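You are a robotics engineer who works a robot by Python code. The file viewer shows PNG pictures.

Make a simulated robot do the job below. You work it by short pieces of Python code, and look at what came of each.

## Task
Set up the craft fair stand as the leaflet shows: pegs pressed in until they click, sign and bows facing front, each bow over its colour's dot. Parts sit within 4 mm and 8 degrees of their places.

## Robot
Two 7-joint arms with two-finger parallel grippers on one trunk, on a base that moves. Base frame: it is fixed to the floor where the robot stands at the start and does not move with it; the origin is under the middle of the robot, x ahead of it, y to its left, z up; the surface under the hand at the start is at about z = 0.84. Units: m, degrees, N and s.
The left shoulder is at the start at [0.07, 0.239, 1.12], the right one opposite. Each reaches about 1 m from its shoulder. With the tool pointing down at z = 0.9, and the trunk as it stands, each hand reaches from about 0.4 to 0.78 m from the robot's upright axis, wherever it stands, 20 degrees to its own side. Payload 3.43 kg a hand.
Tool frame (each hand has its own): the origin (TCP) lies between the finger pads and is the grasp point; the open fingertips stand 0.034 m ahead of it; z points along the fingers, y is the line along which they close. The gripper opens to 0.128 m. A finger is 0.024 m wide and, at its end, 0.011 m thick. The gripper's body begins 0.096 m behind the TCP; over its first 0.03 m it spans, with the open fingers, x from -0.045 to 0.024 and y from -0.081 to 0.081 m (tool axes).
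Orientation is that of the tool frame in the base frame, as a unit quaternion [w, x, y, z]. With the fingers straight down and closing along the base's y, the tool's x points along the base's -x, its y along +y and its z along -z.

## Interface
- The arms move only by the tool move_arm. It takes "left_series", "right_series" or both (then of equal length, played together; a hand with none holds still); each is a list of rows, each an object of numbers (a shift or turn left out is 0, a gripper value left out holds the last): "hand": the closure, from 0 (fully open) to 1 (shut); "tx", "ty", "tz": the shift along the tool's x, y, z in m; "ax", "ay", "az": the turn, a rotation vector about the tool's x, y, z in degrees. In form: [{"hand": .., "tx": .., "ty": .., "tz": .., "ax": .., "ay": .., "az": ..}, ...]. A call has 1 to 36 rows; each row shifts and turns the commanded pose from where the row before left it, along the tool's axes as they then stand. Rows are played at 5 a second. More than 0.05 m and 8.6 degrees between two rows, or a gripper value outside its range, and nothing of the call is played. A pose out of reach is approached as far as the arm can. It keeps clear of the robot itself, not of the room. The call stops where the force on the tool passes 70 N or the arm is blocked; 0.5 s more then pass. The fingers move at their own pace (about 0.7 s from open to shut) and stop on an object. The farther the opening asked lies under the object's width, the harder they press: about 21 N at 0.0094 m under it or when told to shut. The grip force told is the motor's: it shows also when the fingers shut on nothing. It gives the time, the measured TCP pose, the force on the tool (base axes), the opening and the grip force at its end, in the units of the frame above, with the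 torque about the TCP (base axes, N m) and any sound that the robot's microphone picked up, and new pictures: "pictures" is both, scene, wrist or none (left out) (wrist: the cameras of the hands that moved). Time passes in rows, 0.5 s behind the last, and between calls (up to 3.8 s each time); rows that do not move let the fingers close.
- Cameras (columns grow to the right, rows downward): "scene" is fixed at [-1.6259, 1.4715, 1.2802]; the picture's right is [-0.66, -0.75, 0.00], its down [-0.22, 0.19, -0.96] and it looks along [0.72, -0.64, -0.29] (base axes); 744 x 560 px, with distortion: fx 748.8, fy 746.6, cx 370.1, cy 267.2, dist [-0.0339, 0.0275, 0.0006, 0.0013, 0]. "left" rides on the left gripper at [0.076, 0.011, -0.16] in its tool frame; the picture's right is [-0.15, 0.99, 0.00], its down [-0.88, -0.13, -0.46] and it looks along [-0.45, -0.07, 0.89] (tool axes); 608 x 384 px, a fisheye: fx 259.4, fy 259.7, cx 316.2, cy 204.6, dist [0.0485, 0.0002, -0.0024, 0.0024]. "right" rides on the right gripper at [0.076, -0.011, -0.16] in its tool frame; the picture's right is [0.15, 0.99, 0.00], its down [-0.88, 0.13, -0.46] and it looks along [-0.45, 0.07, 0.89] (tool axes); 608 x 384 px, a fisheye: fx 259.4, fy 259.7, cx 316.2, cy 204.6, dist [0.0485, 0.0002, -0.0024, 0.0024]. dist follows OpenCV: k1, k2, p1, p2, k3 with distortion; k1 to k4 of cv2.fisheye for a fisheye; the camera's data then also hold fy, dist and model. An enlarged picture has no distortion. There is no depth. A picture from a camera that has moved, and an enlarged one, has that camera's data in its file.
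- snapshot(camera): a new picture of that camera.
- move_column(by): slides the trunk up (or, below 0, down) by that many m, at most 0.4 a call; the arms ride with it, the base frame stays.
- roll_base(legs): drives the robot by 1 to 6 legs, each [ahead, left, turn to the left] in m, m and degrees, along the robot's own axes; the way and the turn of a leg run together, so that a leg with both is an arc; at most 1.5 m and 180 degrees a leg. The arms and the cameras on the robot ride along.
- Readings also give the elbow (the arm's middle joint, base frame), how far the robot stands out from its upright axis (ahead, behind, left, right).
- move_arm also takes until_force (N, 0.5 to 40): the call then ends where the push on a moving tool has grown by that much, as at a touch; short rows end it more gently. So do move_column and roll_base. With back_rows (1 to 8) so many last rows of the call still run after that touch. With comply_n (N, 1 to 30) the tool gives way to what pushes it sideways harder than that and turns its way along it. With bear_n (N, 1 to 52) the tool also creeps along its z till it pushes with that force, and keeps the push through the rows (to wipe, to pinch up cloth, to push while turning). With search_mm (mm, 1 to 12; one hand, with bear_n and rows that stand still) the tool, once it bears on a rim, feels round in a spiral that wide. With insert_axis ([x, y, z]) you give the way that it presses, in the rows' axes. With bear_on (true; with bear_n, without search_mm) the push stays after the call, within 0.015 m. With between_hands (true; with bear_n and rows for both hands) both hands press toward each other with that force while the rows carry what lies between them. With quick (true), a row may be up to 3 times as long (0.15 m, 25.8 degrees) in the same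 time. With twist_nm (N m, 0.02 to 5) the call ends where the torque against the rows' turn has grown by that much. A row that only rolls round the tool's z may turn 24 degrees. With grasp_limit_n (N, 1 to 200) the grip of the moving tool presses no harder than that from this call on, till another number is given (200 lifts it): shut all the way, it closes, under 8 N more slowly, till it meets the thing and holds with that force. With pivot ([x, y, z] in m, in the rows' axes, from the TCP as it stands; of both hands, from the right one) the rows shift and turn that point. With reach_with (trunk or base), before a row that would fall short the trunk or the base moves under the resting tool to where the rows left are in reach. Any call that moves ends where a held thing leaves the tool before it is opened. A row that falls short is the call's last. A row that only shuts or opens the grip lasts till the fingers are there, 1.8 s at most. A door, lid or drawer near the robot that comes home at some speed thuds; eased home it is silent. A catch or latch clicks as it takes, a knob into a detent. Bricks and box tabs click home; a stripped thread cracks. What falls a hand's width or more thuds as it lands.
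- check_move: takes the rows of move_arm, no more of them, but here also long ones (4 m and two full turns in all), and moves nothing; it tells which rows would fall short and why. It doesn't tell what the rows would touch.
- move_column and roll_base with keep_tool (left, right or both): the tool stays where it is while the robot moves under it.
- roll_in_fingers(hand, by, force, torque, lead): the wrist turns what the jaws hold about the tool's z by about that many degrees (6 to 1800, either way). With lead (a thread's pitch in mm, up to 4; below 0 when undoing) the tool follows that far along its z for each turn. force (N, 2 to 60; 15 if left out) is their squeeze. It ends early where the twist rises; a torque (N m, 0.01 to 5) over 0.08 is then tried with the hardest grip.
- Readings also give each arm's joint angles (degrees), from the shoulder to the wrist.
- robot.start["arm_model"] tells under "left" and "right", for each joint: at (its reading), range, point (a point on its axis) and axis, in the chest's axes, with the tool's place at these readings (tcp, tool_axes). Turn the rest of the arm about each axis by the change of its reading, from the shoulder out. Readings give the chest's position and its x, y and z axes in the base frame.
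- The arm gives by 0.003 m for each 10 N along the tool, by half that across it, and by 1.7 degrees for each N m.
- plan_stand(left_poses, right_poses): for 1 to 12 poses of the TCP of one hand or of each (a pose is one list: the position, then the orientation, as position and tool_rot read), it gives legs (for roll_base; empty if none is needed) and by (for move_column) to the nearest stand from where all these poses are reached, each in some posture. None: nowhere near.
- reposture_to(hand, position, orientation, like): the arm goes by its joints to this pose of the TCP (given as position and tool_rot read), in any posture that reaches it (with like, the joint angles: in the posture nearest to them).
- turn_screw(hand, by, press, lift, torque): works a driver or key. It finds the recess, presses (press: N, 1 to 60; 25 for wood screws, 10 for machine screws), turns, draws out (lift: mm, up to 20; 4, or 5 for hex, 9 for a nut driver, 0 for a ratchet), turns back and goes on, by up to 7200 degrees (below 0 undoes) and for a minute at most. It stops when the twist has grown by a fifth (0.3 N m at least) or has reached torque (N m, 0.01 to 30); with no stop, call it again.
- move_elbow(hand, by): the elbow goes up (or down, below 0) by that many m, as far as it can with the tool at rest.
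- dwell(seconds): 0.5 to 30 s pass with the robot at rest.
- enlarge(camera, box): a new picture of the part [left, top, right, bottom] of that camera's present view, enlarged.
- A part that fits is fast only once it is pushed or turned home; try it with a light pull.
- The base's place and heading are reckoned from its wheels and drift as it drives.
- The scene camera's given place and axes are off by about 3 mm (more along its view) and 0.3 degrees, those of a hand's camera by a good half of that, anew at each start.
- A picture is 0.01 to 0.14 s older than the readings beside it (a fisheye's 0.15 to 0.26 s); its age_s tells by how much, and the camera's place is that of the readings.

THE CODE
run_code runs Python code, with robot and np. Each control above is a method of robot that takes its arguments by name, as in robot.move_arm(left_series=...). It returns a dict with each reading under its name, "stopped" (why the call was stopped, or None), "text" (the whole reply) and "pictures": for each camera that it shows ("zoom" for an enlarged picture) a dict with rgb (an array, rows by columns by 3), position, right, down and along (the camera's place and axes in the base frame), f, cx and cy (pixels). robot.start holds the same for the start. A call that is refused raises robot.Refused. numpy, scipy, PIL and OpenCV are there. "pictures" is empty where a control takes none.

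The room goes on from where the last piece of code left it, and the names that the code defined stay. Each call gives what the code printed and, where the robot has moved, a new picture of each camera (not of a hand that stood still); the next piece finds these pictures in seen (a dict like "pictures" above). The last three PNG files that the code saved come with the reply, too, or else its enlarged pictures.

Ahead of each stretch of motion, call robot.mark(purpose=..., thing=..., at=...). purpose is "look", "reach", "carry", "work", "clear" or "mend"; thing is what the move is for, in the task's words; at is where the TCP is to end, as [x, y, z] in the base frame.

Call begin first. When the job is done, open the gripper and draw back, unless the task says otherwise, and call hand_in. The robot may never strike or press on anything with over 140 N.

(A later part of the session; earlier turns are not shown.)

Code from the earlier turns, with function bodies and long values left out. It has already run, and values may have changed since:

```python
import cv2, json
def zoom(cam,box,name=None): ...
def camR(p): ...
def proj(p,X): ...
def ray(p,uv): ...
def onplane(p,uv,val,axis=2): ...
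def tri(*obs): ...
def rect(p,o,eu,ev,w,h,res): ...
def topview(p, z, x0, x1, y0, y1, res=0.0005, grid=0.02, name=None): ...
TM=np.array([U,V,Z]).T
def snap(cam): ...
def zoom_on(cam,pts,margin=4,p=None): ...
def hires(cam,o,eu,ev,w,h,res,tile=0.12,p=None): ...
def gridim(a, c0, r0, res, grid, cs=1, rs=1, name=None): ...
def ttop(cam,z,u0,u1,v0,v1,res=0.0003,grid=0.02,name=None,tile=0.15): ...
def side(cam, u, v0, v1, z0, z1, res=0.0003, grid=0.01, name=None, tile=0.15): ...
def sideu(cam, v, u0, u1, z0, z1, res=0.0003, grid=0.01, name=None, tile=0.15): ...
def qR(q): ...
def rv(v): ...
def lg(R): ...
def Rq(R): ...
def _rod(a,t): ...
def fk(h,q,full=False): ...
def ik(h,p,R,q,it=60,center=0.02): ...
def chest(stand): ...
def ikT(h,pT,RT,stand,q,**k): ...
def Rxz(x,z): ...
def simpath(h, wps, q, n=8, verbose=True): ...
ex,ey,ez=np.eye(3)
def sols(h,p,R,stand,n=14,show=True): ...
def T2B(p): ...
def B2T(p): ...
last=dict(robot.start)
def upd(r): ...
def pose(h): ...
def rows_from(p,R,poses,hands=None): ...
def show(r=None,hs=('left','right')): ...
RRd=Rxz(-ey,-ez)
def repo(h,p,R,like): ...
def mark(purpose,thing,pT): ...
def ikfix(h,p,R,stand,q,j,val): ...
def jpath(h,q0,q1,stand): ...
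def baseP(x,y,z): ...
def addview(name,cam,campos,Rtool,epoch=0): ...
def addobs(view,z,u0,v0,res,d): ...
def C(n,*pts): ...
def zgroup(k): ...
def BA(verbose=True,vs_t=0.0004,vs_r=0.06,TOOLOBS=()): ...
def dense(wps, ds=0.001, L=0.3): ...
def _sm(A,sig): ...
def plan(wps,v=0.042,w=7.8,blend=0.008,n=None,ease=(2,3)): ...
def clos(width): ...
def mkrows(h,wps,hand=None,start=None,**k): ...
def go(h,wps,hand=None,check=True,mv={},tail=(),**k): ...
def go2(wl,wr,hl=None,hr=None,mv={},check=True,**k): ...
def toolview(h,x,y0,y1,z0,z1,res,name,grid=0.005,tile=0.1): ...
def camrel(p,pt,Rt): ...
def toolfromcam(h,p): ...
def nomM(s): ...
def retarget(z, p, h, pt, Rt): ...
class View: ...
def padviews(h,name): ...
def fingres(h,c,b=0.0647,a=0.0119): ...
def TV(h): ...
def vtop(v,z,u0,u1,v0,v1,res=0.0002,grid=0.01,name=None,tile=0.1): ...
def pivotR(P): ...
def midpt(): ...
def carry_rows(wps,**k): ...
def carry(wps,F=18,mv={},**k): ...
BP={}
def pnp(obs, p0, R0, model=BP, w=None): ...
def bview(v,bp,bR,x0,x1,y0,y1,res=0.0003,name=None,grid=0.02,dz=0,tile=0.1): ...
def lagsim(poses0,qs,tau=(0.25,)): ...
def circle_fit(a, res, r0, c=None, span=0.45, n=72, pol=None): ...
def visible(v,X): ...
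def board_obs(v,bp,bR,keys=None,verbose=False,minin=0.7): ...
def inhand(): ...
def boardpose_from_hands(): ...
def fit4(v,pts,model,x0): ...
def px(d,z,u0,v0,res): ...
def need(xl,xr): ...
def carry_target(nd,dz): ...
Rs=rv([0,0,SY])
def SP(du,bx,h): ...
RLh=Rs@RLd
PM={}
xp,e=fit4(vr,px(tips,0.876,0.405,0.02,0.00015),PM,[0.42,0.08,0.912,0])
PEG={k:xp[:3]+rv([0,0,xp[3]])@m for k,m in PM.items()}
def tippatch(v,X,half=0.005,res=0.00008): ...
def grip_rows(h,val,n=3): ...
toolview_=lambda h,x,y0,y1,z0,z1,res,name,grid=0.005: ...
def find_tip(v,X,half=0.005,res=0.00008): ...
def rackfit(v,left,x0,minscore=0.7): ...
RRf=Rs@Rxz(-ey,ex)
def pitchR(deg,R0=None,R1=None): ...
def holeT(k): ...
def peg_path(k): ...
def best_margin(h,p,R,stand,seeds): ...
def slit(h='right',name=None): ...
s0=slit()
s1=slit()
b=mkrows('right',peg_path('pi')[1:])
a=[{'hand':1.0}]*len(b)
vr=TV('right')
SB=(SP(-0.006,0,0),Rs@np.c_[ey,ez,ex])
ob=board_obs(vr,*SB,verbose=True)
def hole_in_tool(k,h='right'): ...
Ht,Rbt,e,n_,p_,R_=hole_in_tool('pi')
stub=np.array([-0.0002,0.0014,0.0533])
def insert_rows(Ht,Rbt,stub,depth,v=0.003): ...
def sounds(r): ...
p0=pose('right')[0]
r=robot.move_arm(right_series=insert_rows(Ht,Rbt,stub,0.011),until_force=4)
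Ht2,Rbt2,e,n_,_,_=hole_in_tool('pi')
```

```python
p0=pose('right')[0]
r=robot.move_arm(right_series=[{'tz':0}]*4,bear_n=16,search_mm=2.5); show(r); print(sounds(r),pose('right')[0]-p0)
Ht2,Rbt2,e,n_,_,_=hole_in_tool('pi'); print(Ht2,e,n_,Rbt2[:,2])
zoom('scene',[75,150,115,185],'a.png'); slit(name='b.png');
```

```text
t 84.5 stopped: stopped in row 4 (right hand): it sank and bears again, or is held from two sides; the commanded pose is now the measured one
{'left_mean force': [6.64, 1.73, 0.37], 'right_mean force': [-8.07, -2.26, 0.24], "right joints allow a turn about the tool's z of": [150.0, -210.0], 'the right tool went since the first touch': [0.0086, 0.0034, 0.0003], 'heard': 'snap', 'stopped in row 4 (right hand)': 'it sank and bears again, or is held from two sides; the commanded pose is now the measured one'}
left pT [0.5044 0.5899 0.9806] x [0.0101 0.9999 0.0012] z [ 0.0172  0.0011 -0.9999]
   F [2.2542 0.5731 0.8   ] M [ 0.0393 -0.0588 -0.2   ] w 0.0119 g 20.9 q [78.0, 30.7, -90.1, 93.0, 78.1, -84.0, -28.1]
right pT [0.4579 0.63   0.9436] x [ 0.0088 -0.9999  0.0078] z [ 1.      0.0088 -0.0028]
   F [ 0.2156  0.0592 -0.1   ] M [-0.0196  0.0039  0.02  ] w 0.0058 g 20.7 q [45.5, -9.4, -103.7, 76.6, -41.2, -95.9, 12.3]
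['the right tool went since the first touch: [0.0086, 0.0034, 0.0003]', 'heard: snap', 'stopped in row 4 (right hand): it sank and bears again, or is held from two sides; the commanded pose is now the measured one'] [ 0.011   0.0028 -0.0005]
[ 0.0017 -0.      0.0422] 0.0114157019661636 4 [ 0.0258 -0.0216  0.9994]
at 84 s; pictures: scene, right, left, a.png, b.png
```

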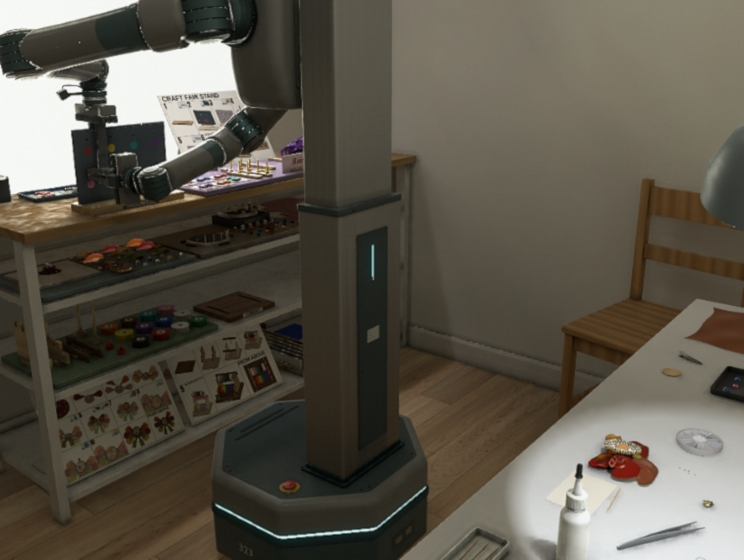

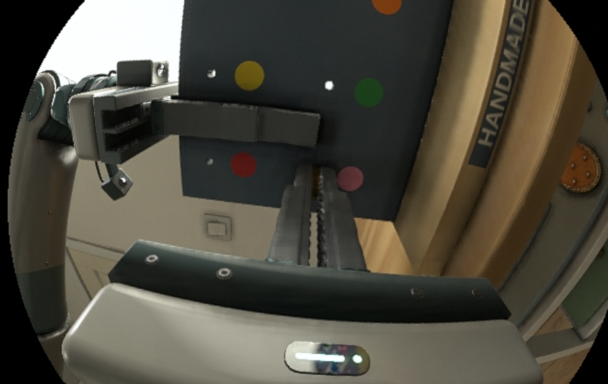

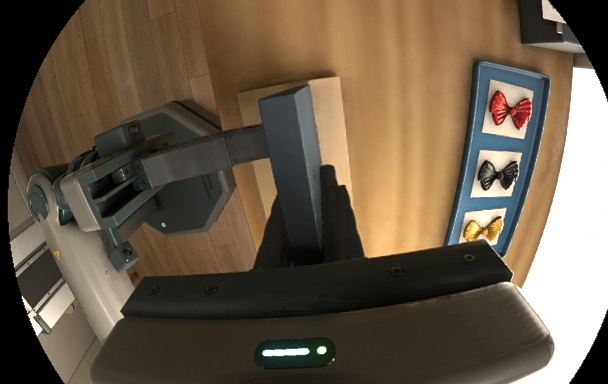

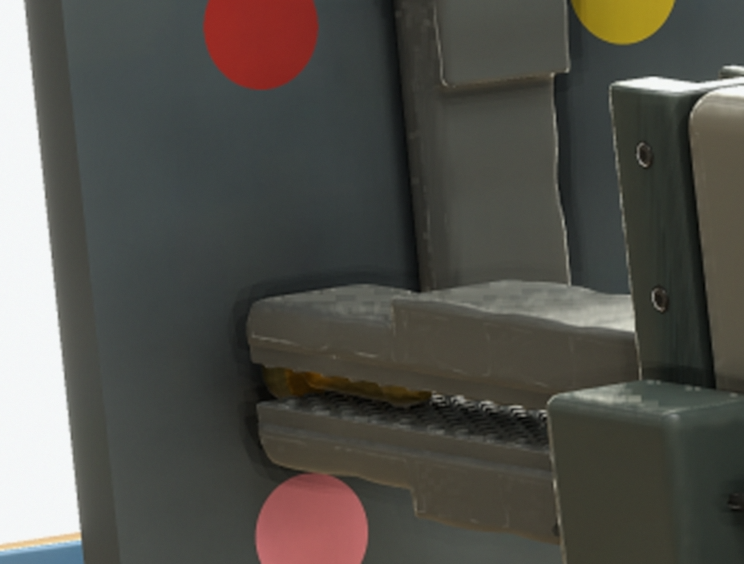

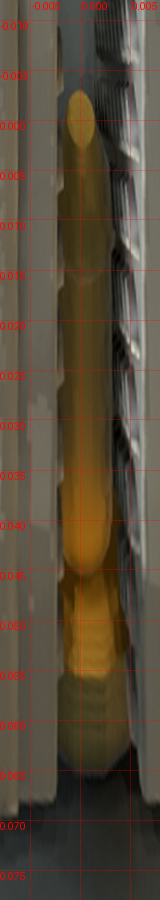

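```python
mark('work','peg',pose('right')[0]-[0.003,0,0])
r=robot.move_arm(right_series=[{'tz':-0.0015},{'tz':-0.0015}]); show(r); print(sounds(r))
Ht2,Rbt2,e,n_,p_,R_=hole_in_tool('pi'); print(Ht2,e,n_,Rbt2[:,2],p_,np.degrees(lg(R_@SB[1].T)))
zoom('scene',[65,170,170,222],'a.png');
```

```text
t 85.0 stopped: None
{"right joints allow a turn about the tool's z of": [150.0, -210.0]}
left pT [0.5041 0.5898 0.9806] x [0.0085 1.     0.0015] z [ 0.0144  0.0014 -0.9999]
   F [-0.4934  1.6268  1.7   ] M [-0.6885  0.0752 -0.28  ] w 0.0119 g 20.8 q [78.0, 30.7, -90.0, 93.1, 78.2, -84.1, -27.9]
right pT [0.4562 0.6291 0.9434] x [ 0.0109 -0.9999  0.0071] z [ 0.9999  0.0108 -0.0088]
   F [1.823  0.4546 0.    ] M [0.0097 0.049  0.    ] w 0.0058 g 20.7 q [45.5, -9.3, -103.6, 77.0, -41.0, -96.0, 12.0]
[]
[0.0017 0.     0.0424] 0.004446463160524203 4 [ 0.0261 -0.0254  0.9993] [0.4983 0.5197 0.8611] [-0.0487 -0.9615 -1.837 ]
at 85 s; pictures: scene, a.png
```

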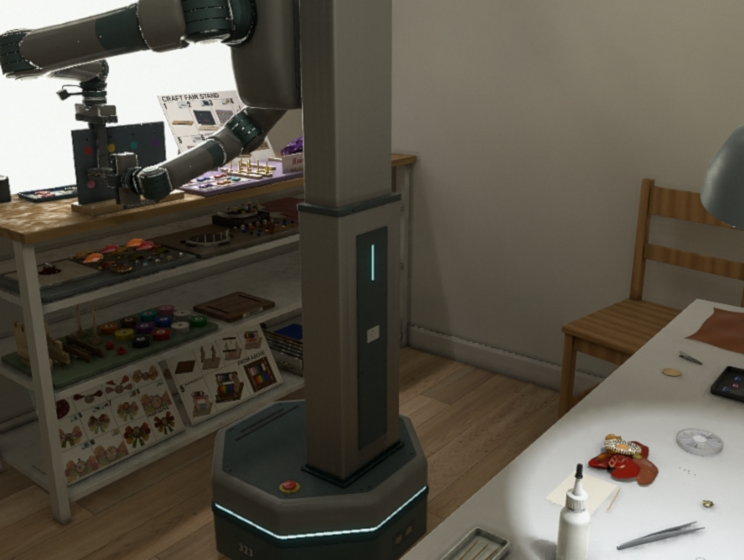

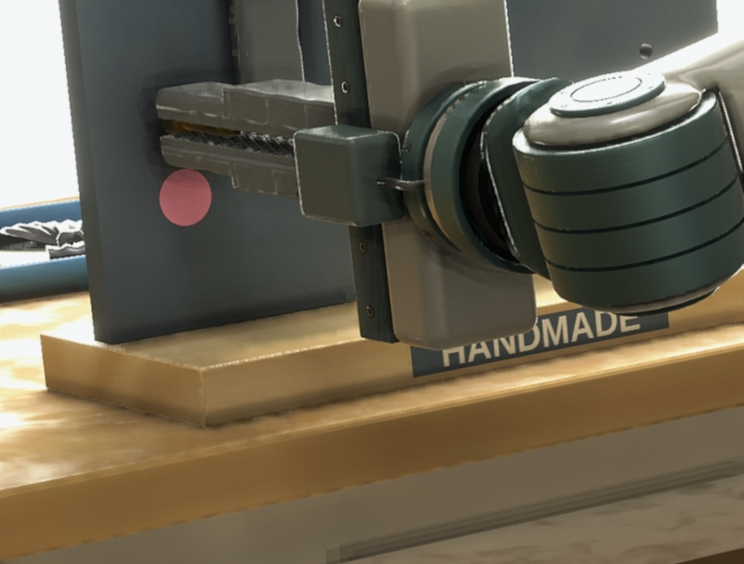

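```python
OPENP=clos(0.024)
HOLD=[SP(0,0.072,0.1212)+[-0.0005,-0.0008,0],RLh]
def back_path(pk,extra=0.0):
    p,R=pose('right'); G=PEG[pk]+[0,0,0.0018]
    return [(p-RRf@[0,0,0.040],RRf),(np.array([0.408,p[1]-0.09,max(p[2]+0.015,0.965)]),pitchR(82)),(np.array([0.5*(G[0]+0.43),G[1]+0.06,0.985]),pitchR(12)),(G+[0,0,0.045],RRd),(G,RRd)]
def leave_and_fetch(pk,left_wps=None,left_hand=None):
    b=[{'hand':OPENP}]+mkrows('right',back_path(pk),OPENP,ease=(2,4),blend=0.006)
    a=[{}]*3+mkrows('left',left_wps or [tuple(HOLD)],left_hand,v=0.002 if left_wps is None else 0.03,w=0.5 if left_wps is None else 3)
    a=[dict(x,tx=x.get('tx',0)) for x in a]; a+=[{'tx':0}]*(len(b)-len(a))
    c=robot.check_move(left_series=a,right_series=b)
    if 'every row is in reach' not in c['text']: raise RuntimeError(c['text'])
    mark('reach','peg',PEG[pk]+[0,0,0.0018])
    r=upd(robot.move_arm(left_series=a,right_series=b)); return r
remaining=[k for k in PEG if k!='B0']
r=leave_and_fetch('B1'); show(r); print(sounds(r))
vr=TV('right'); x2,e,n_=rackfit(vr,[k for k in remaining if k!='B1'],xp); tipT=pose('right')[1].T@(x2[:3]+rv([0,0,x2[3]])@PM['B1']-pose('right')[0]); print(x2,tipT,e,n_)
vtop(vr,x2[2]-0.0505,0.39,0.60,-0.09,0.18,res=0.00025,name='a.png',tile=0.09,grid=0.02)
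zoom('scene',[60,115,180,220],'b.png');slit(name='c.png');
```

```text
t 90.4 stopped: None
{"left joints allow a turn about the tool's z of": [140.0, -200.0], "right joints allow a turn about the tool's z of": [240.0, -120.0]}
left pT [0.5024 0.5884 0.9829] x [-0.0115  0.9999  0.0084] z [ 0.0008  0.0085 -1.    ]
   F [-0.7877  1.6851 -2.3   ] M [ 0.1881  0.0749 -0.13  ] w 0.0119 g 21.2 q [78.1, 30.6, -89.9, 92.9, 78.8, -84.8, -26.7]
right pT [0.4611 0.0808 0.9144] x [ 0.0043 -1.     -0.0028] z [ 0.0003  0.0028 -1.    ]
   F [-0.0787  0.1175 -0.2   ] M [-0.0216 -0.0059  0.    ] w 0.024 g 0.0 q [52.0, 50.9, -62.7, 96.7, 66.7, -88.8, -49.7]
[]
[ 0.4228  0.0817  0.9103 -0.0005] [-0.0009 -0.0018  0.0041] 0.04006230018050268 6
at 90 s; pictures: scene, right, a.png, b.png, c.png
```

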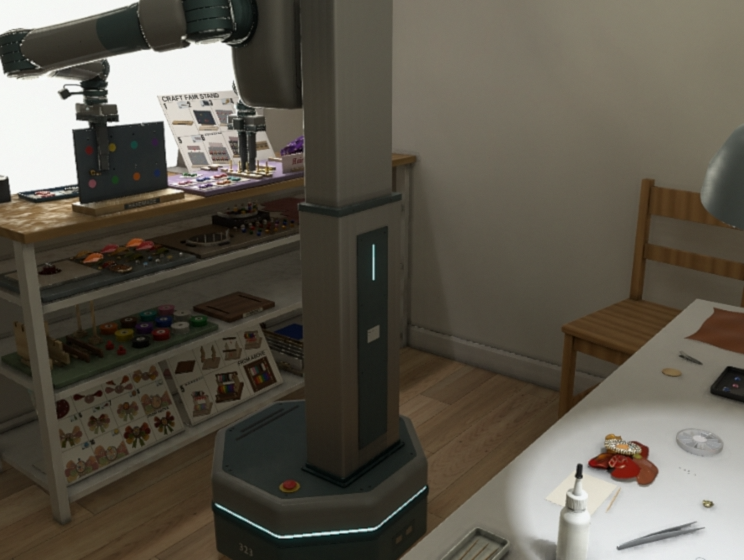

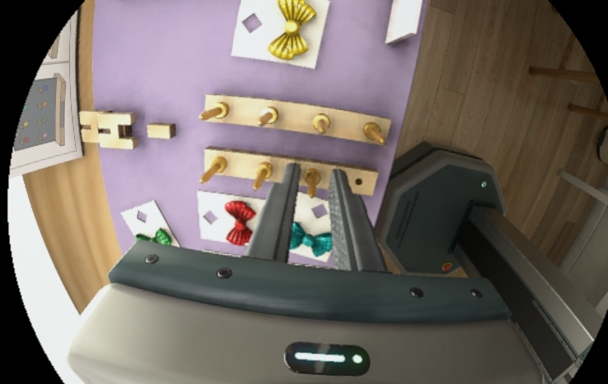

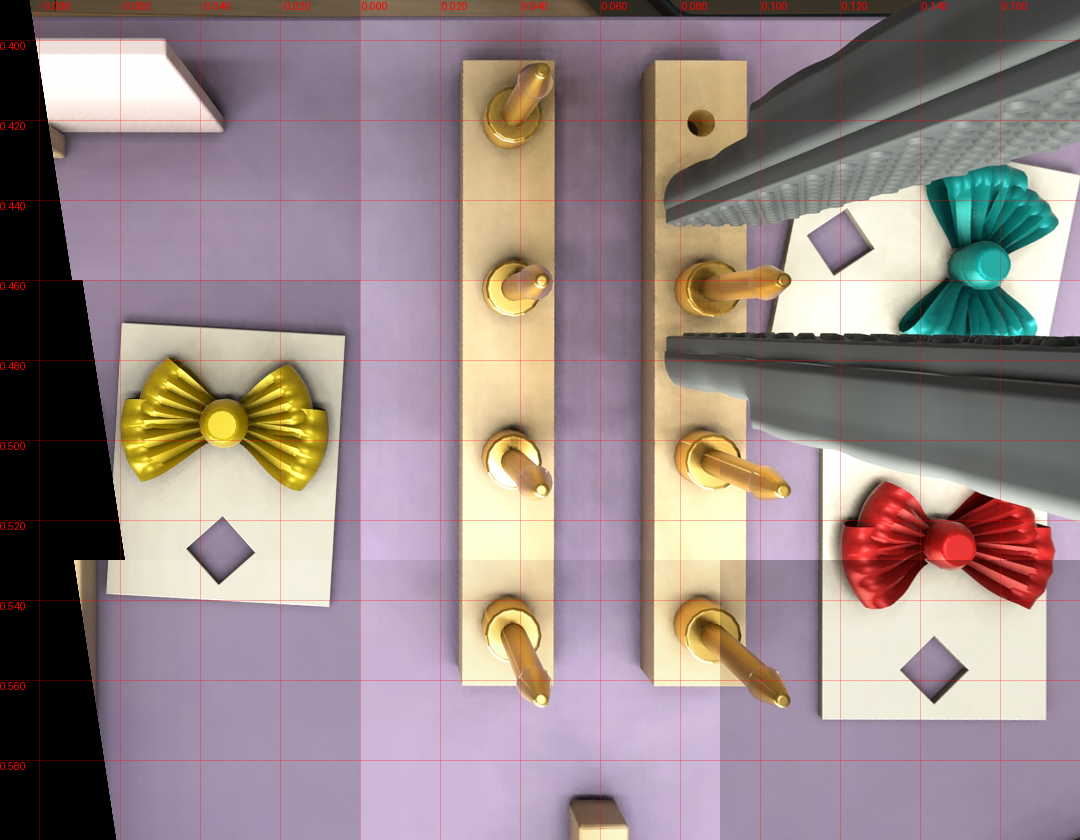

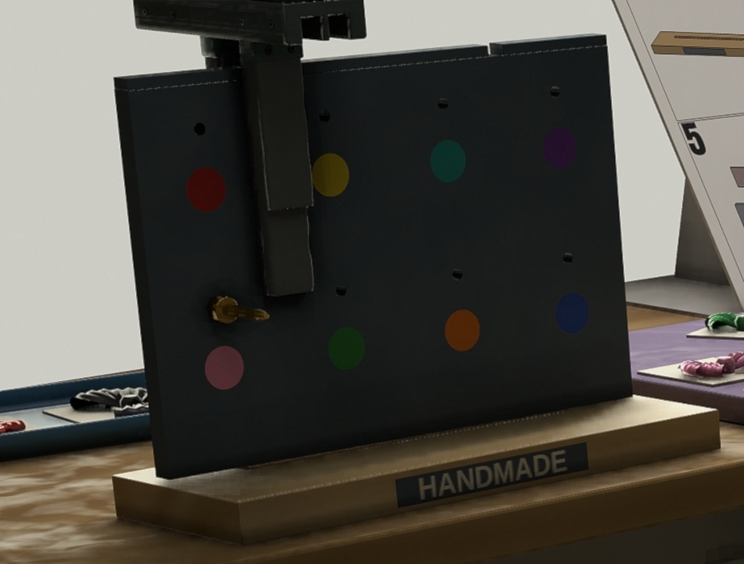

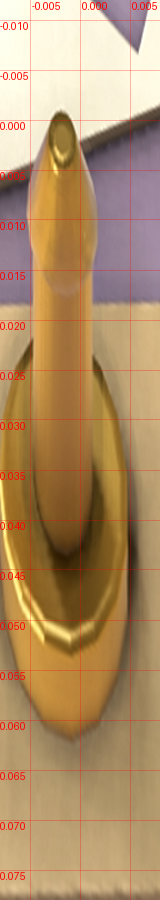

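```python
zc=x2[2]-0.0505; Rr2=rv([0,0,x2[3]])
FEAT={}
for k,(c_,r_) in dict(y0=(122,323),y1=(345,336),y2=(329,606),y3=(107,593),yd=(221,550),r3=(822,719),r2=(1046,719),rd=(934,670)).items():
    X=np.array([0.39+r_*0.00025,-0.09+c_*0.00025,zc]); half=0.009 if k[1]=='d' else 0.004
    FEAT[k]=(Rr2.T@(X-x2[:3]),cv2.cvtColor(vr.rect(X-[half,half,0],ey,ex,2*half,2*half,0.0001),cv2.COLOR_RGB2GRAY),half)
def rackfit2(v,left,x0):
    model=dict(PM); x=np.array(x0,float)
    for it in range(2):
        pts={}; R=rv([0,0,x[3]])
        for k in left:
            s,X=find_tip(v,x[:3]+R@PM[k])
            if s>0.75: pts[k]=X
        for k,(m,T,half) in FEAT.items():
            X=x[:3]+R@m; model[k]=m
            if not visible(v,X): continue
            hh=half+0.005; a=cv2.cvtColor(v.rect(X-[hh,hh,0],ey,ex,2*hh,2*hh,0.0001),cv2.COLOR_RGB2GRAY)
            s=cv2.matchTemplate(a,T,cv2.TM_CCOEFF_NORMED); _,mx,_,loc=cv2.minMaxLoc(s)
            if mx>0.85: pts[k]=X+[loc[1]*0.0001-0.005,loc[0]*0.0001-0.005,0]
        while True:
            x,e=fit4(v,pts,model,x)
            res={k:np.linalg.norm(np.cross(x[:3]+rv([0,0,x[3]])@model[k]-v.p['position'],(X-v.p['position'])/np.linalg.norm(X-v.p['position']))) for k,X in pts.items()}
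            kw=max(res,key=res.get)
            if res[kw]<0.0004 or len(pts)<=3: break
            pts.pop(kw)
    return x,e,list(pts)
def grip_peg(pk,left_rows=None):
    global xp,PEG
    v=TV('right'); p,R=pose('right'); x,e,used=rackfit2(v,[k for k in remaining if k!=pk],xp)
    t=R.T@(x[:3]+rv([0,0,x[3]])@PM[pk]-p); print('tip in tool',t,'e',round(e,3),used)
    if e>0.25 or len(used)<4 or np.abs(t).max()>0.008: raise RuntimeError('unsure')
    d=t-[0,0,0.002]; w=np.degrees(np.cross(ez,R.T@(-ez)))
    b=[dict(tx=float(d[0]),ty=float(d[1]),tz=float(d[2]),ax=float(w[0]),ay=float(w[1])),{'tx':0},{'hand':1.0}]
    kw={} if left_rows is None else {'left_series':left_rows}
    r=upd(robot.move_arm(right_series=b,**kw))
    v=TV('right'); p,R=pose('right'); x,e,used=rackfit2(v,[k for k in remaining if k!=pk],x)
    t=R.T@(x[:3]+rv([0,0,x[3]])@PM[pk]-p); print('gripped: width',r['right_width'],'tip in tool',t,round(e,3),'F',r['right_contact_force'])
    return t
p,R=pose('left'); wl_=np.degrees(lg(R.T@RLh))
lr=[dict(tz=0.0013,ax=float(wl_[0]/2),ay=float(wl_[1]/2)),dict(tz=0.0013,ax=float(wl_[0]/2),ay=float(wl_[1]/2)),{'tx':0}]
tip=grip_peg('B1',lr); show()
s0=slit(name='a.png'); zoom('scene',[60,115,180,220],'b.png');
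```

```text
tip in tool [-0.0008 -0.0018  0.0041] e 0.026 ['A0', 'A1', 'A2', 'B2', 'A3', 'B3', 'y1', 'y2', 'yd', 'r3', 'r2', 'rd']
gripped: width 0.0056 tip in tool [0.0004 0.0005 0.0017] 0.073 F [-0.7, 0.8, 0.3]
left pT [0.5008 0.5893 0.9821] x [-0.0155  0.9999  0.0044] z [-0.001   0.0044 -1.    ]
   F [0.6439 1.7074 1.2   ] M [ 0.1235  0.0061 -0.18  ] w 0.0119 g 21.3 q [77.8, 30.8, -89.8, 92.8, 78.9, -84.5, -26.8]
right pT [0.4635 0.0821 0.9119] x [ 0.0043 -1.     -0.0015] z [-0.0013  0.0015 -1.    ]
   F [-0.5313  0.9207  0.3   ] M [-0.0079  0.0118 -0.02  ] w 0.0056 g 20.4 q [52.0, 50.5, -62.8, 96.1, 66.6, -88.6, -49.9]
at 92 s; pictures: scene, right, a.png, b.png
```

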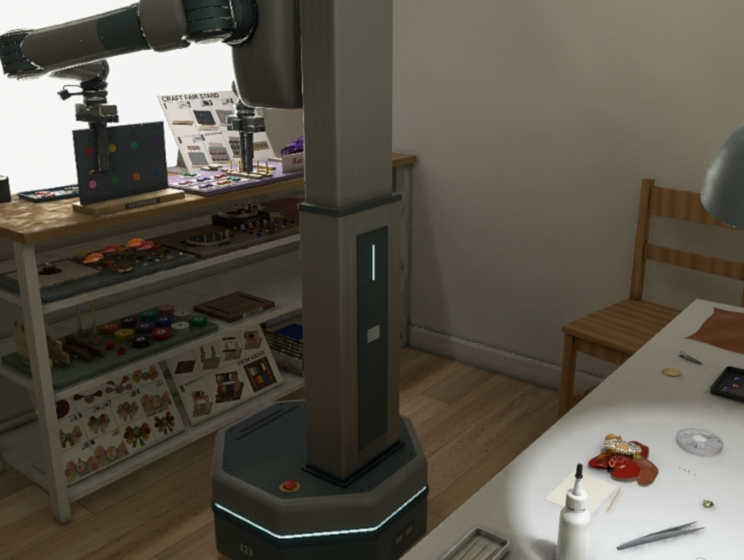

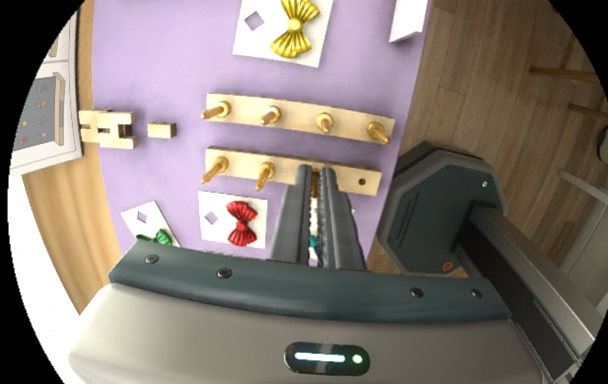

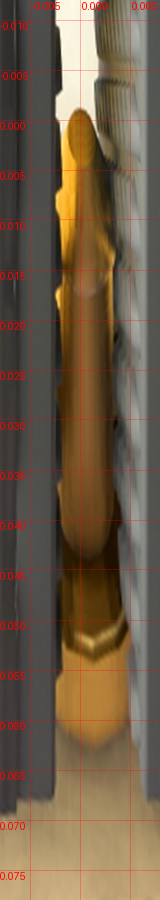

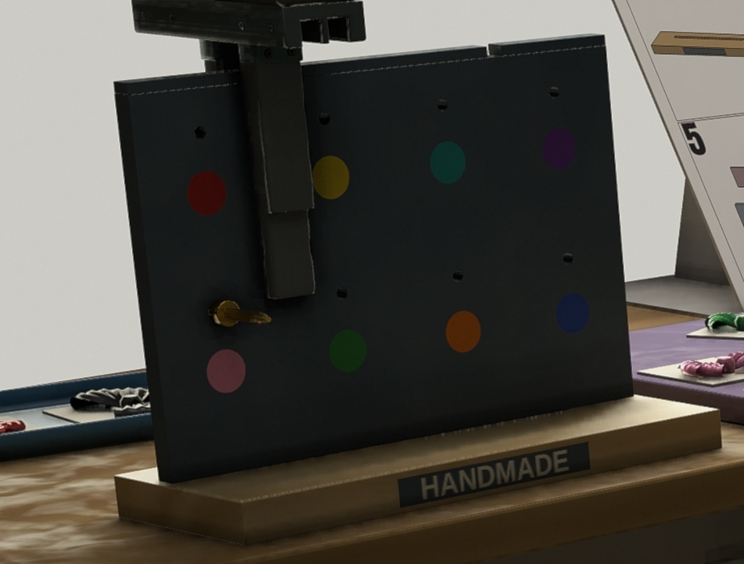

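```python
def carry_peg(k,left_rows=None):
    b=mkrows('right',peg_path(k),blend=0.006,ease=(2,4)); kw={}
    if left_rows is not None: kw['left_series']=list(left_rows)+[{'tx':0}]*(len(b)-len(left_rows))
    c=robot.check_move(right_series=b,**kw)
    if 'every row is in reach' not in c['text']: raise RuntimeError(c['text'])
    mark('carry','peg',holeT(k)-RRf@[0,0,0.043]); r=upd(robot.move_arm(right_series=b,**kw))
    if r['stopped']: raise RuntimeError(r['stopped'])
    return r
def push_peg(k,tip,F,over=0.009):
    Ht,Rbt,e,n_,p_,R_=hole_in_tool(k); print('hole',Ht,round(e,3),n_,'normal',Rbt[:,2],'board',p_,np.degrees(lg(R_@SB[1].T)))
    if n_<4 or e>0.1: raise RuntimeError('unsure')
    stub=np.array([tip[0],0.0003,tip[2]+0.052])
    mark('work','peg',holeT(k)-RRf@[0,0,0.043])
    r=upd(robot.move_arm(right_series=insert_rows(Ht,Rbt,stub,0.010+over),until_force=F))
    Ht,Rbt,e,n_,p_,R_=hole_in_tool(k); print('after push: heard',r.get('heard'),'| stopped',bool(r['stopped']),'| hole',Ht,'normal',Rbt[:,2],'F',TM.T@r['right_contact_force'])
    return r,Ht
remaining.remove('B1')
r=carry_peg('re',[{'tz':0.001},{'tz':0.001}]); show(r); s1=slit()
r,Ht=push_peg('re',tip,8); show(); s2=slit()
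gridim(np.hstack([s0,s1,s2]),-0.008,-0.012,0.0001,0.005,name='a.png');
```

```text
t 96.4 stopped: None
{"left joints allow a turn about the tool's z of": [140.0, -200.0], "right joints allow a turn about the tool's z of": [90.0, -190.0]}
left pT [0.5003 0.5893 0.9821] x [-0.0171  0.9999  0.0025] z [ 0.0031  0.0026 -1.    ]
   F [ 1.6094 -0.6245  6.4   ] M [ 0.259  -0.0819 -0.22  ] w 0.0119 g 20.7 q [77.8, 30.6, -89.8, 92.9, 78.7, -84.4, -26.5]
right pT [0.4276 0.6273 1.0326] x [ 0.0099 -0.9999  0.0013] z [0.9999 0.0099 0.0029]
   F [ 0.0797 -0.6274 -0.4   ] M [ 0.0177 -0.0137 -0.02  ] w 0.0055 g 20.7 q [39.6, -7.1, -90.4, 92.6, -51.1, -96.0, -7.4]
hole [ 0.0019 -0.0013  0.0663] 0.018 6 normal [-0.0041 -0.0008  1.    ] board [0.4961 0.518  0.8621] [-0.0223 -0.2114 -0.1634]
after push: heard None | stopped True | hole [-0.0012 -0.0008  0.0526] normal [0.0083 0.013  0.9999] F [ 1.0004 -0.0961  0.4   ]
left pT [0.5033 0.5894 0.9824] x [-0.0115  0.9999  0.0009] z [-0.0085  0.0008 -1.    ]
   F [ 0.2768 -1.1762  0.2   ] M [ 0.047   0.0315 -0.05  ] w 0.0119 g 21.0 q [77.8, 30.3, -89.7, 91.9, 79.4, -84.8, -27.4]
right pT [0.4449 0.6237 1.0338] x [ 0.021  -0.9998  0.0044] z [0.9998 0.021  0.0035]
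   F [ 1.0004 -0.0961  0.4   ] M [0.   0.   0.04] w 0.0055 g 21.5 q [40.3, -6.4, -89.2, 92.0, -50.3, -93.8, -7.0]
at 99 s; pictures: scene, right, a.png
```

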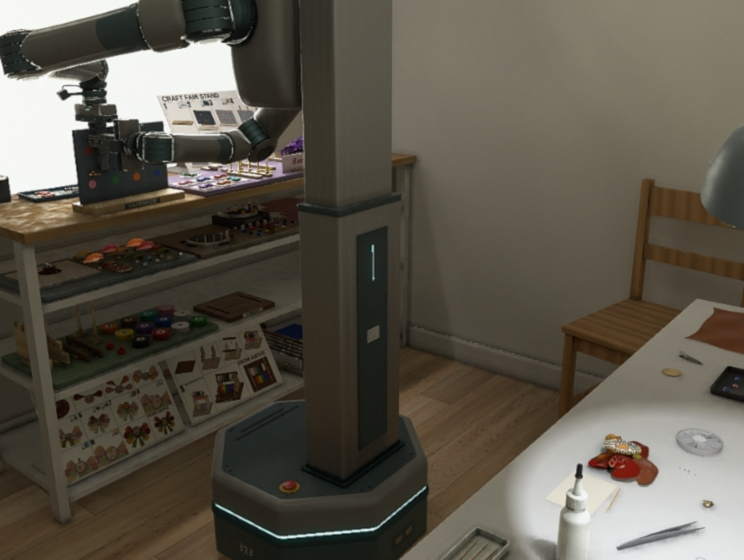

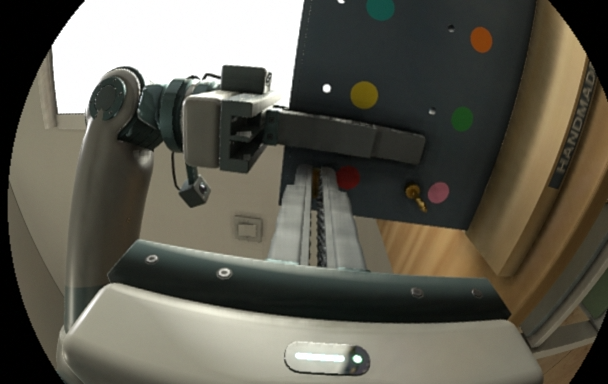

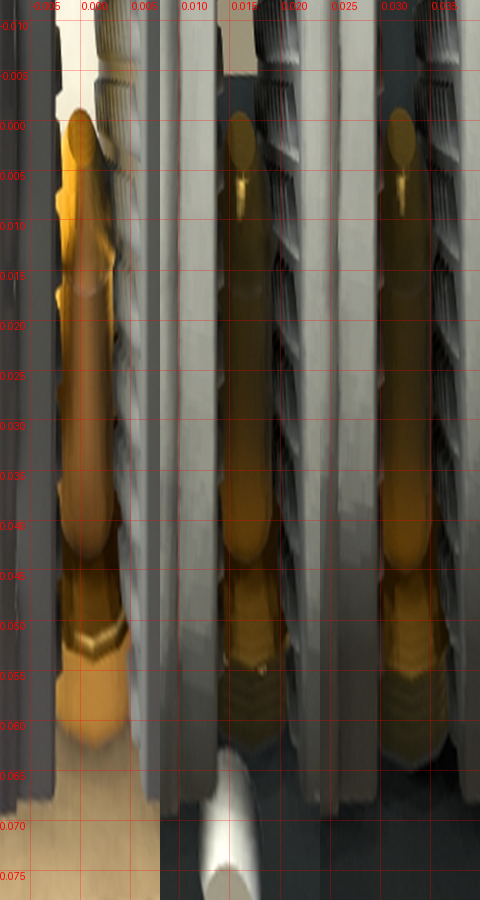

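```python
mark('mend','peg',holeT('re')-RRf@[0,0,0.055])
d=Ht-[0.0012,0.0003,0]
r=upd(robot.move_arm(right_series=[{'tz':-0.002},{'tx':float(d[0]),'ty':float(d[1])}])); show(r,('right',))
Ht,Rbt,e,n_,p_,R_=hole_in_tool('re'); print(Ht,e,n_,Rbt[:,2])
r=robot.dwell(seconds=0.5); show(r,('right',))
Ht,Rbt,e,n_,p_,R_=hole_in_tool('re'); print(Ht,e,n_,Rbt[:,2]); slit(name='a.png'); zoom('scene',[70,125,110,160],'b.png');
```

```text
t 99.3 stopped: None
{"right joints allow a turn about the tool's z of": [90.0, -210.0]}
right pT [0.4425 0.6258 1.0341] x [ 0.021  -0.9998  0.0044] z [0.9998 0.021  0.0035]
   F [-0.4118 -0.0204  0.    ] M [-0.004   0.0314 -0.01  ] w 0.0055 g 21.3 q [40.2, -6.8, -89.2, 91.9, -50.5, -94.1, -7.2]
[-0.0008  0.0002  0.0552] 0.019376277168023585 5 [0.0082 0.0134 0.9999]
t 99.8 stopped: None
{'left_mean force': [0.06, -0.53, 0.58], 'right_mean force': [0.09, -0.29, -0.23]}
right pT [0.4424 0.6262 1.0341] x [ 0.021  -0.9998  0.0044] z [0.9998 0.021  0.0035]
   F [ 0.237  -0.8625  0.1   ] M [ 0.0079 -0.0118  0.01  ] w 0.0055 g 20.8 q [40.2, -6.8, -89.2, 91.9, -50.4, -94.0, -7.2]
[0.0006 0.0002 0.0556] 0.020697797550020967 5 [0.0067 0.0131 0.9999]
at 100 s; pictures: scene, right, a.png, b.png
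```

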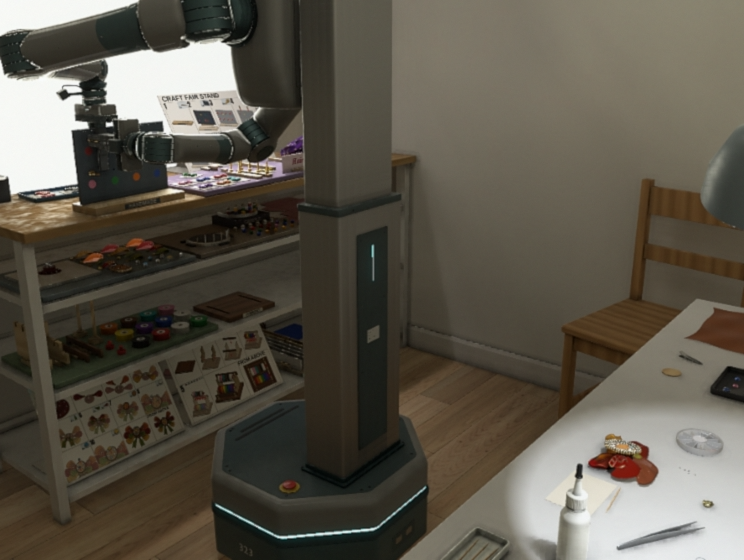

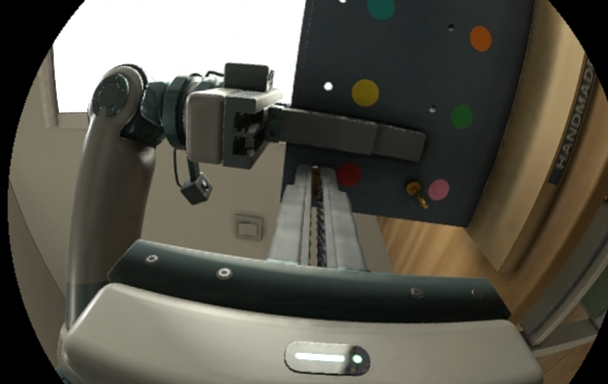

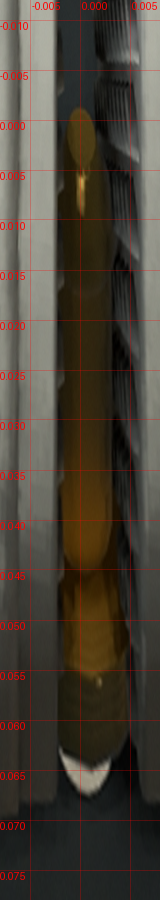

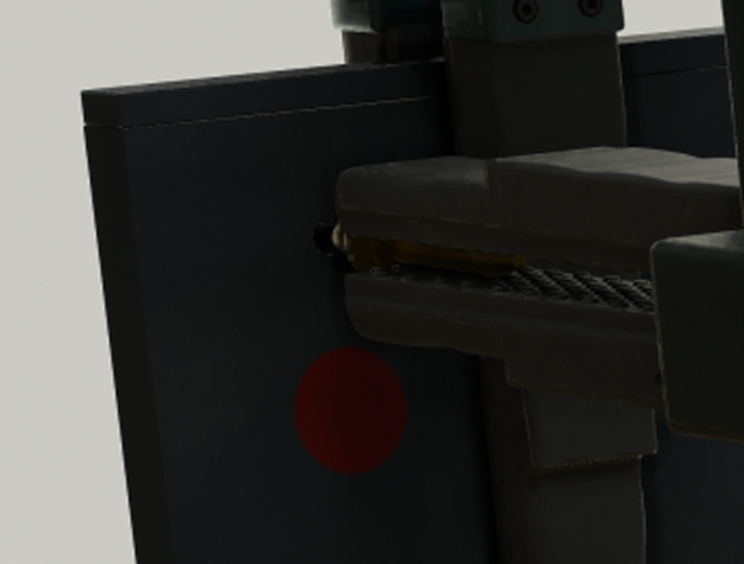

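```python
mark('work','peg',holeT('re')-RRf@[0,0,0.043])
rows=[{'tx':-0.0005,'tz':0.001}]+[{'tz':0.003}]*7
r=upd(robot.move_arm(right_series=rows,until_force=10)); show(r)
r2=upd(robot.dwell(seconds=0.5))
Ht,Rbt,e,n_,p_,R_=hole_in_tool('re'); print(Ht,e,n_,Rbt[:,2]); slit(name='a.png');
```

```text
t 102.2 stopped: stopped in row 8 (right hand): the force on the tool changed by as much as was asked; the commanded pose now lies on the row's line, as far along as the tool got
{"right joints allow a turn about the tool's z of": [90.0, -210.0], 'heard': 'snap', 'stopped in row 8 (right hand)': "the force on the tool changed by as much as was asked; the commanded pose now lies on the row's line, as far along as the tool got"}
left pT [0.5056 0.5898 0.9803] x [-0.0114  0.9999  0.0052] z [-0.0223  0.0049 -0.9997]
   F [1.351  1.1597 0.3   ] M [ 0.3338 -0.219   0.    ] w 0.0119 g 21.8 q [77.9, 29.8, -89.7, 90.7, 80.2, -85.3, -28.3]
right pT [0.4564 0.6273 1.0341] x [ 0.021  -0.9998  0.004 ] z [ 0.9998  0.021  -0.0004]
   F [ 0.8042 -0.0573 -2.2   ] M [-0.0041  0.0824  0.05  ] w 0.0055 g 21.2 q [40.8, -6.9, -88.0, 90.2, -49.6, -92.1, -6.8]
[0.0016 0.0001 0.0429] 0.010235027191898694 4 [0.0103 0.0234 0.9997]
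at 103 s; pictures: scene, right, a.png
```

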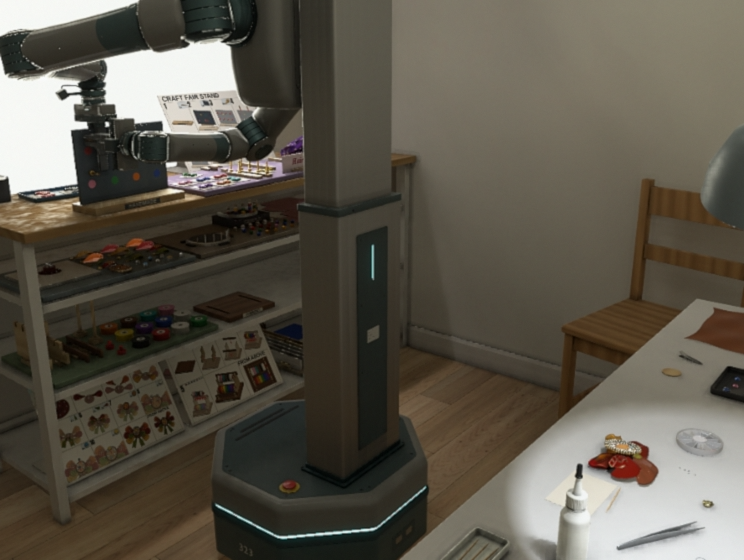

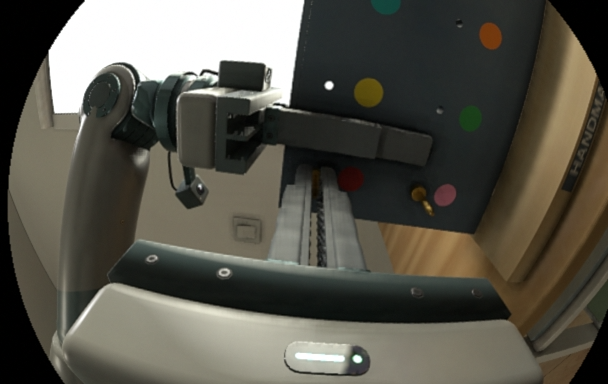

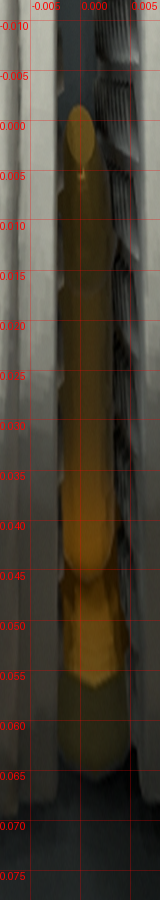

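```python
def left_restore(n=3,press=0.002):
    p,R=pose('left'); tgt=HOLD[0]-[0,0,press]
    poses=[(p+(tgt-p)*t,rv(t*lg(HOLD[1]@R.T))@R) for t in np.arange(1,n+1)/n]
    return rows_from(p,R,poses)
HOLD=[np.array([0.5005,0.5893,0.9815]),RLh]
mark('work','peg',pose('right')[0]-[0.010,0,0])
r=upd(robot.move_arm(left_series=left_restore()+[{'tx':0}]*2,right_series=[{'tz':-0.0034}]*3+[{'tx':0}]*2)); show(r)
Ht,Rbt,e,n_,p_,R_=hole_in_tool('re'); print(Ht,e,n_,Rbt[:,2],p_)
```

```text
t 103.8 stopped: None
{'left_mean force': [-3.25, -1.09, 3.21], 'right_mean force': [4.38, 2.01, -3.85], "left joints allow a turn about the tool's z of": [140.0, -200.0], "right joints allow a turn about the tool's z of": [90.0, -210.0]}
left pT [0.499  0.5899 0.981 ] x [-0.0143  0.9999  0.0044] z [ 0.0118  0.0046 -0.9999]
   F [-3.412  -0.2419  3.7   ] M [ 0.2831 -0.3721  0.07  ] w 0.0119 g 20.9 q [77.7, 30.8, -89.8, 93.7, 78.1, -84.5, -25.9]
right pT [0.4496 0.6259 1.0338] x [ 0.023  -0.9997  0.0038] z [ 0.9997  0.023  -0.0024]
   F [ 5.0398  0.2254 -5.    ] M [-0.0004  0.204   0.06  ] w 0.0057 g 21.1 q [40.3, -6.8, -88.2, 91.2, -50.0, -92.8, -7.4]
[0.0013 0.0006 0.042 ] 0.01228126779854544 4 [ 0.0066 -0.0172  0.9998] [0.496  0.5173 0.8614]
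at 104 s; pictures: scene, right, left, 657_zoom.png, 658_zoom.png, 659_zoom.png
```

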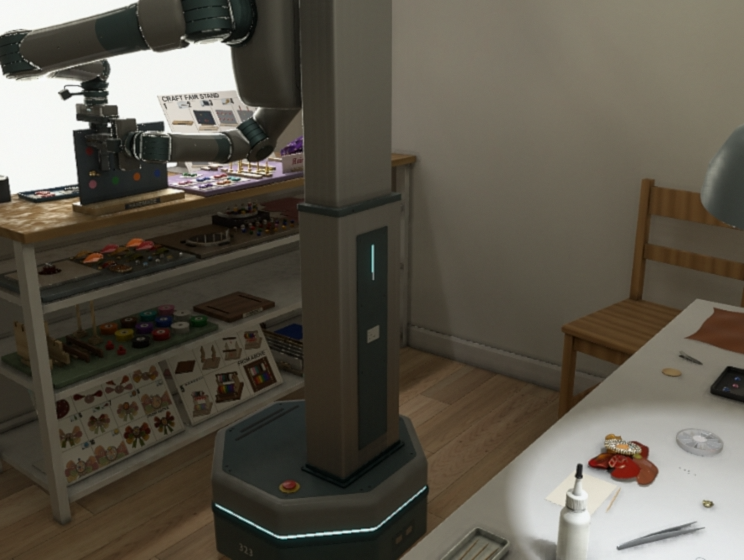

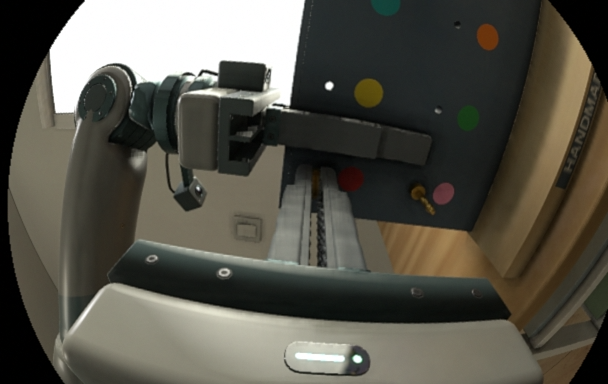

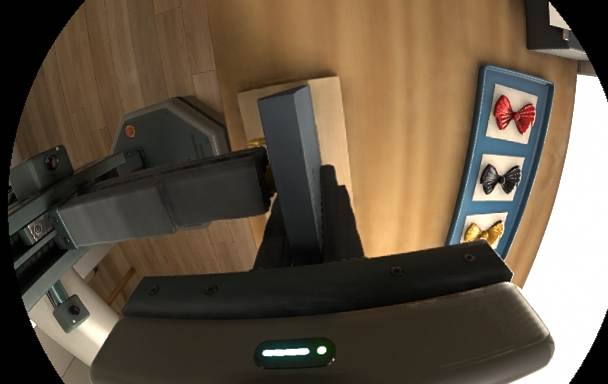

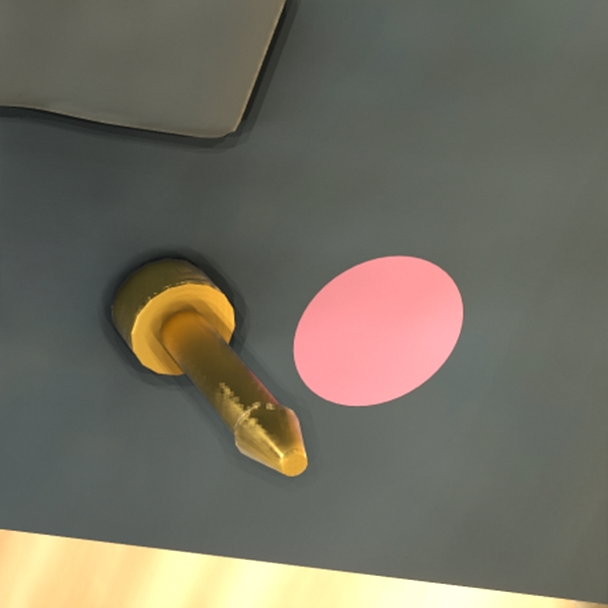

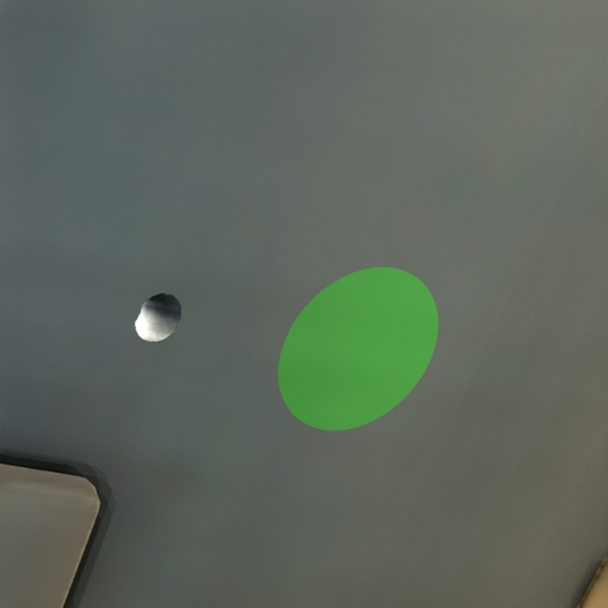

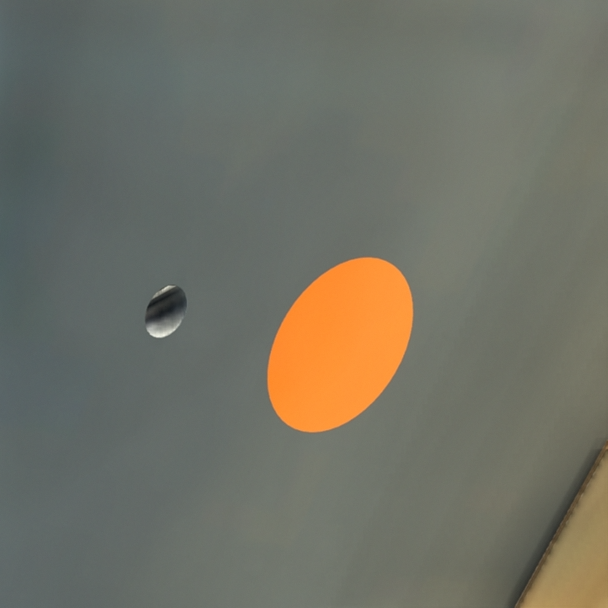

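```python
STILL=[{'tx':0}]
def fetch(pk,left_rows=None):
    b=[{'hand':OPENP}]+mkrows('right',back_path(pk),OPENP,ease=(2,4),blend=0.006)+STILL*2; kw={}
    if left_rows is not None: kw['left_series']=list(left_rows)+STILL*(len(b)-len(left_rows))
    c=robot.check_move(right_series=b,**kw)
    if 'every row is in reach' not in c['text']: raise RuntimeError(c['text'])
    mark('reach','peg',PEG[pk]+[0,0,0.0018]); r=upd(robot.move_arm(right_series=b,**kw))
    if r['stopped']: raise RuntimeError(r['stopped'])
    t=grip_peg(pk)
    if not 0.004<last['right_width']<0.0075: raise RuntimeError('grip')
    remaining.remove(pk); return t
def carry_peg(k,left_rows=None):
    b=mkrows('right',peg_path(k),blend=0.006,ease=(2,4))+STILL*3; kw={}
    if left_rows is not None: kw['left_series']=list(left_rows)+STILL*(len(b)-len(left_rows))
    c=robot.check_move(right_series=b,**kw)
    if 'every row is in reach' not in c['text']: raise RuntimeError(c['text'])
    mark('carry','peg',holeT(k)-RRf@[0,0,0.043]); r=upd(robot.move_arm(right_series=b,**kw))
    if r['stopped']: raise RuntimeError(r['stopped'])
    return r
def press_peg(k,tip,over=0.008):
    Ht,Rbt,e,n_,p_,R_=hole_in_tool(k); print('hole',Ht,round(e,3),n_,'normal',Rbt[:,2],'board',p_,np.degrees(lg(R_@SB[1].T)))
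    if n_<4 or e>0.1: raise RuntimeError('unsure')
    stub=np.array([tip[0]+0.0001,0.0003,tip[2]+0.051]); nz=Rbt[:,2]; Rn=rv(np.cross(ez,nz)); P0=Ht-Rn@stub
    poses=[((P0-nz*0.007)*0.6,rv(0.6*np.cross(ez,nz))),(P0-nz*0.007,Rn),(P0-nz*0.004,Rn),(P0-nz*0.0015,Rn)]+[(P0+nz*d,Rn) for d in (0.001,0.004,0.007,0.010,0.0125,0.015,0.009+over,0.009+over,0.0135,0.009,0.005,0.005)]
    mark('work','peg',holeT(k)-RRf@[0,0,0.043])
    r=upd(robot.move_arm(right_series=rows_from(np.zeros(3),np.eye(3),poses),until_force=17))
    Ht,Rbt,e,n_,p_,R_=hole_in_tool(k); print('heard',r.get('heard'),'| stopped',r['stopped'],'| hole',Ht,'normal',Rbt[:,2],'F',TM.T@r['right_contact_force'])
    return r,Ht
tip=fetch('B2'); s0=slit()
r=carry_peg('ye'); s1=slit()
r,Ht=press_peg('ye',tip); show(); s2=slit()
gridim(np.hstack([s0,s1,s2]),-0.008,-0.012,0.0001,0.005,name='a.png');
```

```text
tip in tool [ 0.0016 -0.0048  0.0037] e 0.058 ['A0', 'A1', 'A2', 'A3', 'B3', 'y1', 'y2', 'yd', 'r3', 'r2', 'rd']
gripped: width 0.0055 tip in tool [0.0005 0.0002 0.0023] 0.04 F [0.1, 0.2, 0.3]
hole [-0.0007 -0.0021  0.0648] 0.019 7 normal [-0.0032 -0.0022  1.    ] board [0.4955 0.5161 0.8619] [-0.0477 -0.1789 -0.1015]
heard snap | stopped None | hole [ 0.0006 -0.0001  0.0435] normal [ 0.0034 -0.0062  1.    ] F [5.8041 0.4818 0.8   ]
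left pT [0.4984 0.5887 0.9813] x [-0.0155  0.9999 -0.0002] z [ 0.0156  0.     -0.9999]
   F [-5.4914  0.0679  3.8   ] M [ 0.1677 -0.5429  0.02  ] w 0.0119 g 20.7 q [77.6, 30.9, -89.9, 93.9, 77.8, -84.2, -25.8]
right pT [0.449  0.5536 1.0327] x [ 0.021  -0.9998  0.0026] z [0.9998 0.021  0.0057]
   F [5.8041 0.4818 0.8   ] M [ 0.0001 -0.051   0.07  ] w 0.0055 g 20.9 q [35.1, 2.5, -82.8, 101.9, -54.2, -88.7, -11.9]
at 120 s; pictures: scene, right, a.png
```

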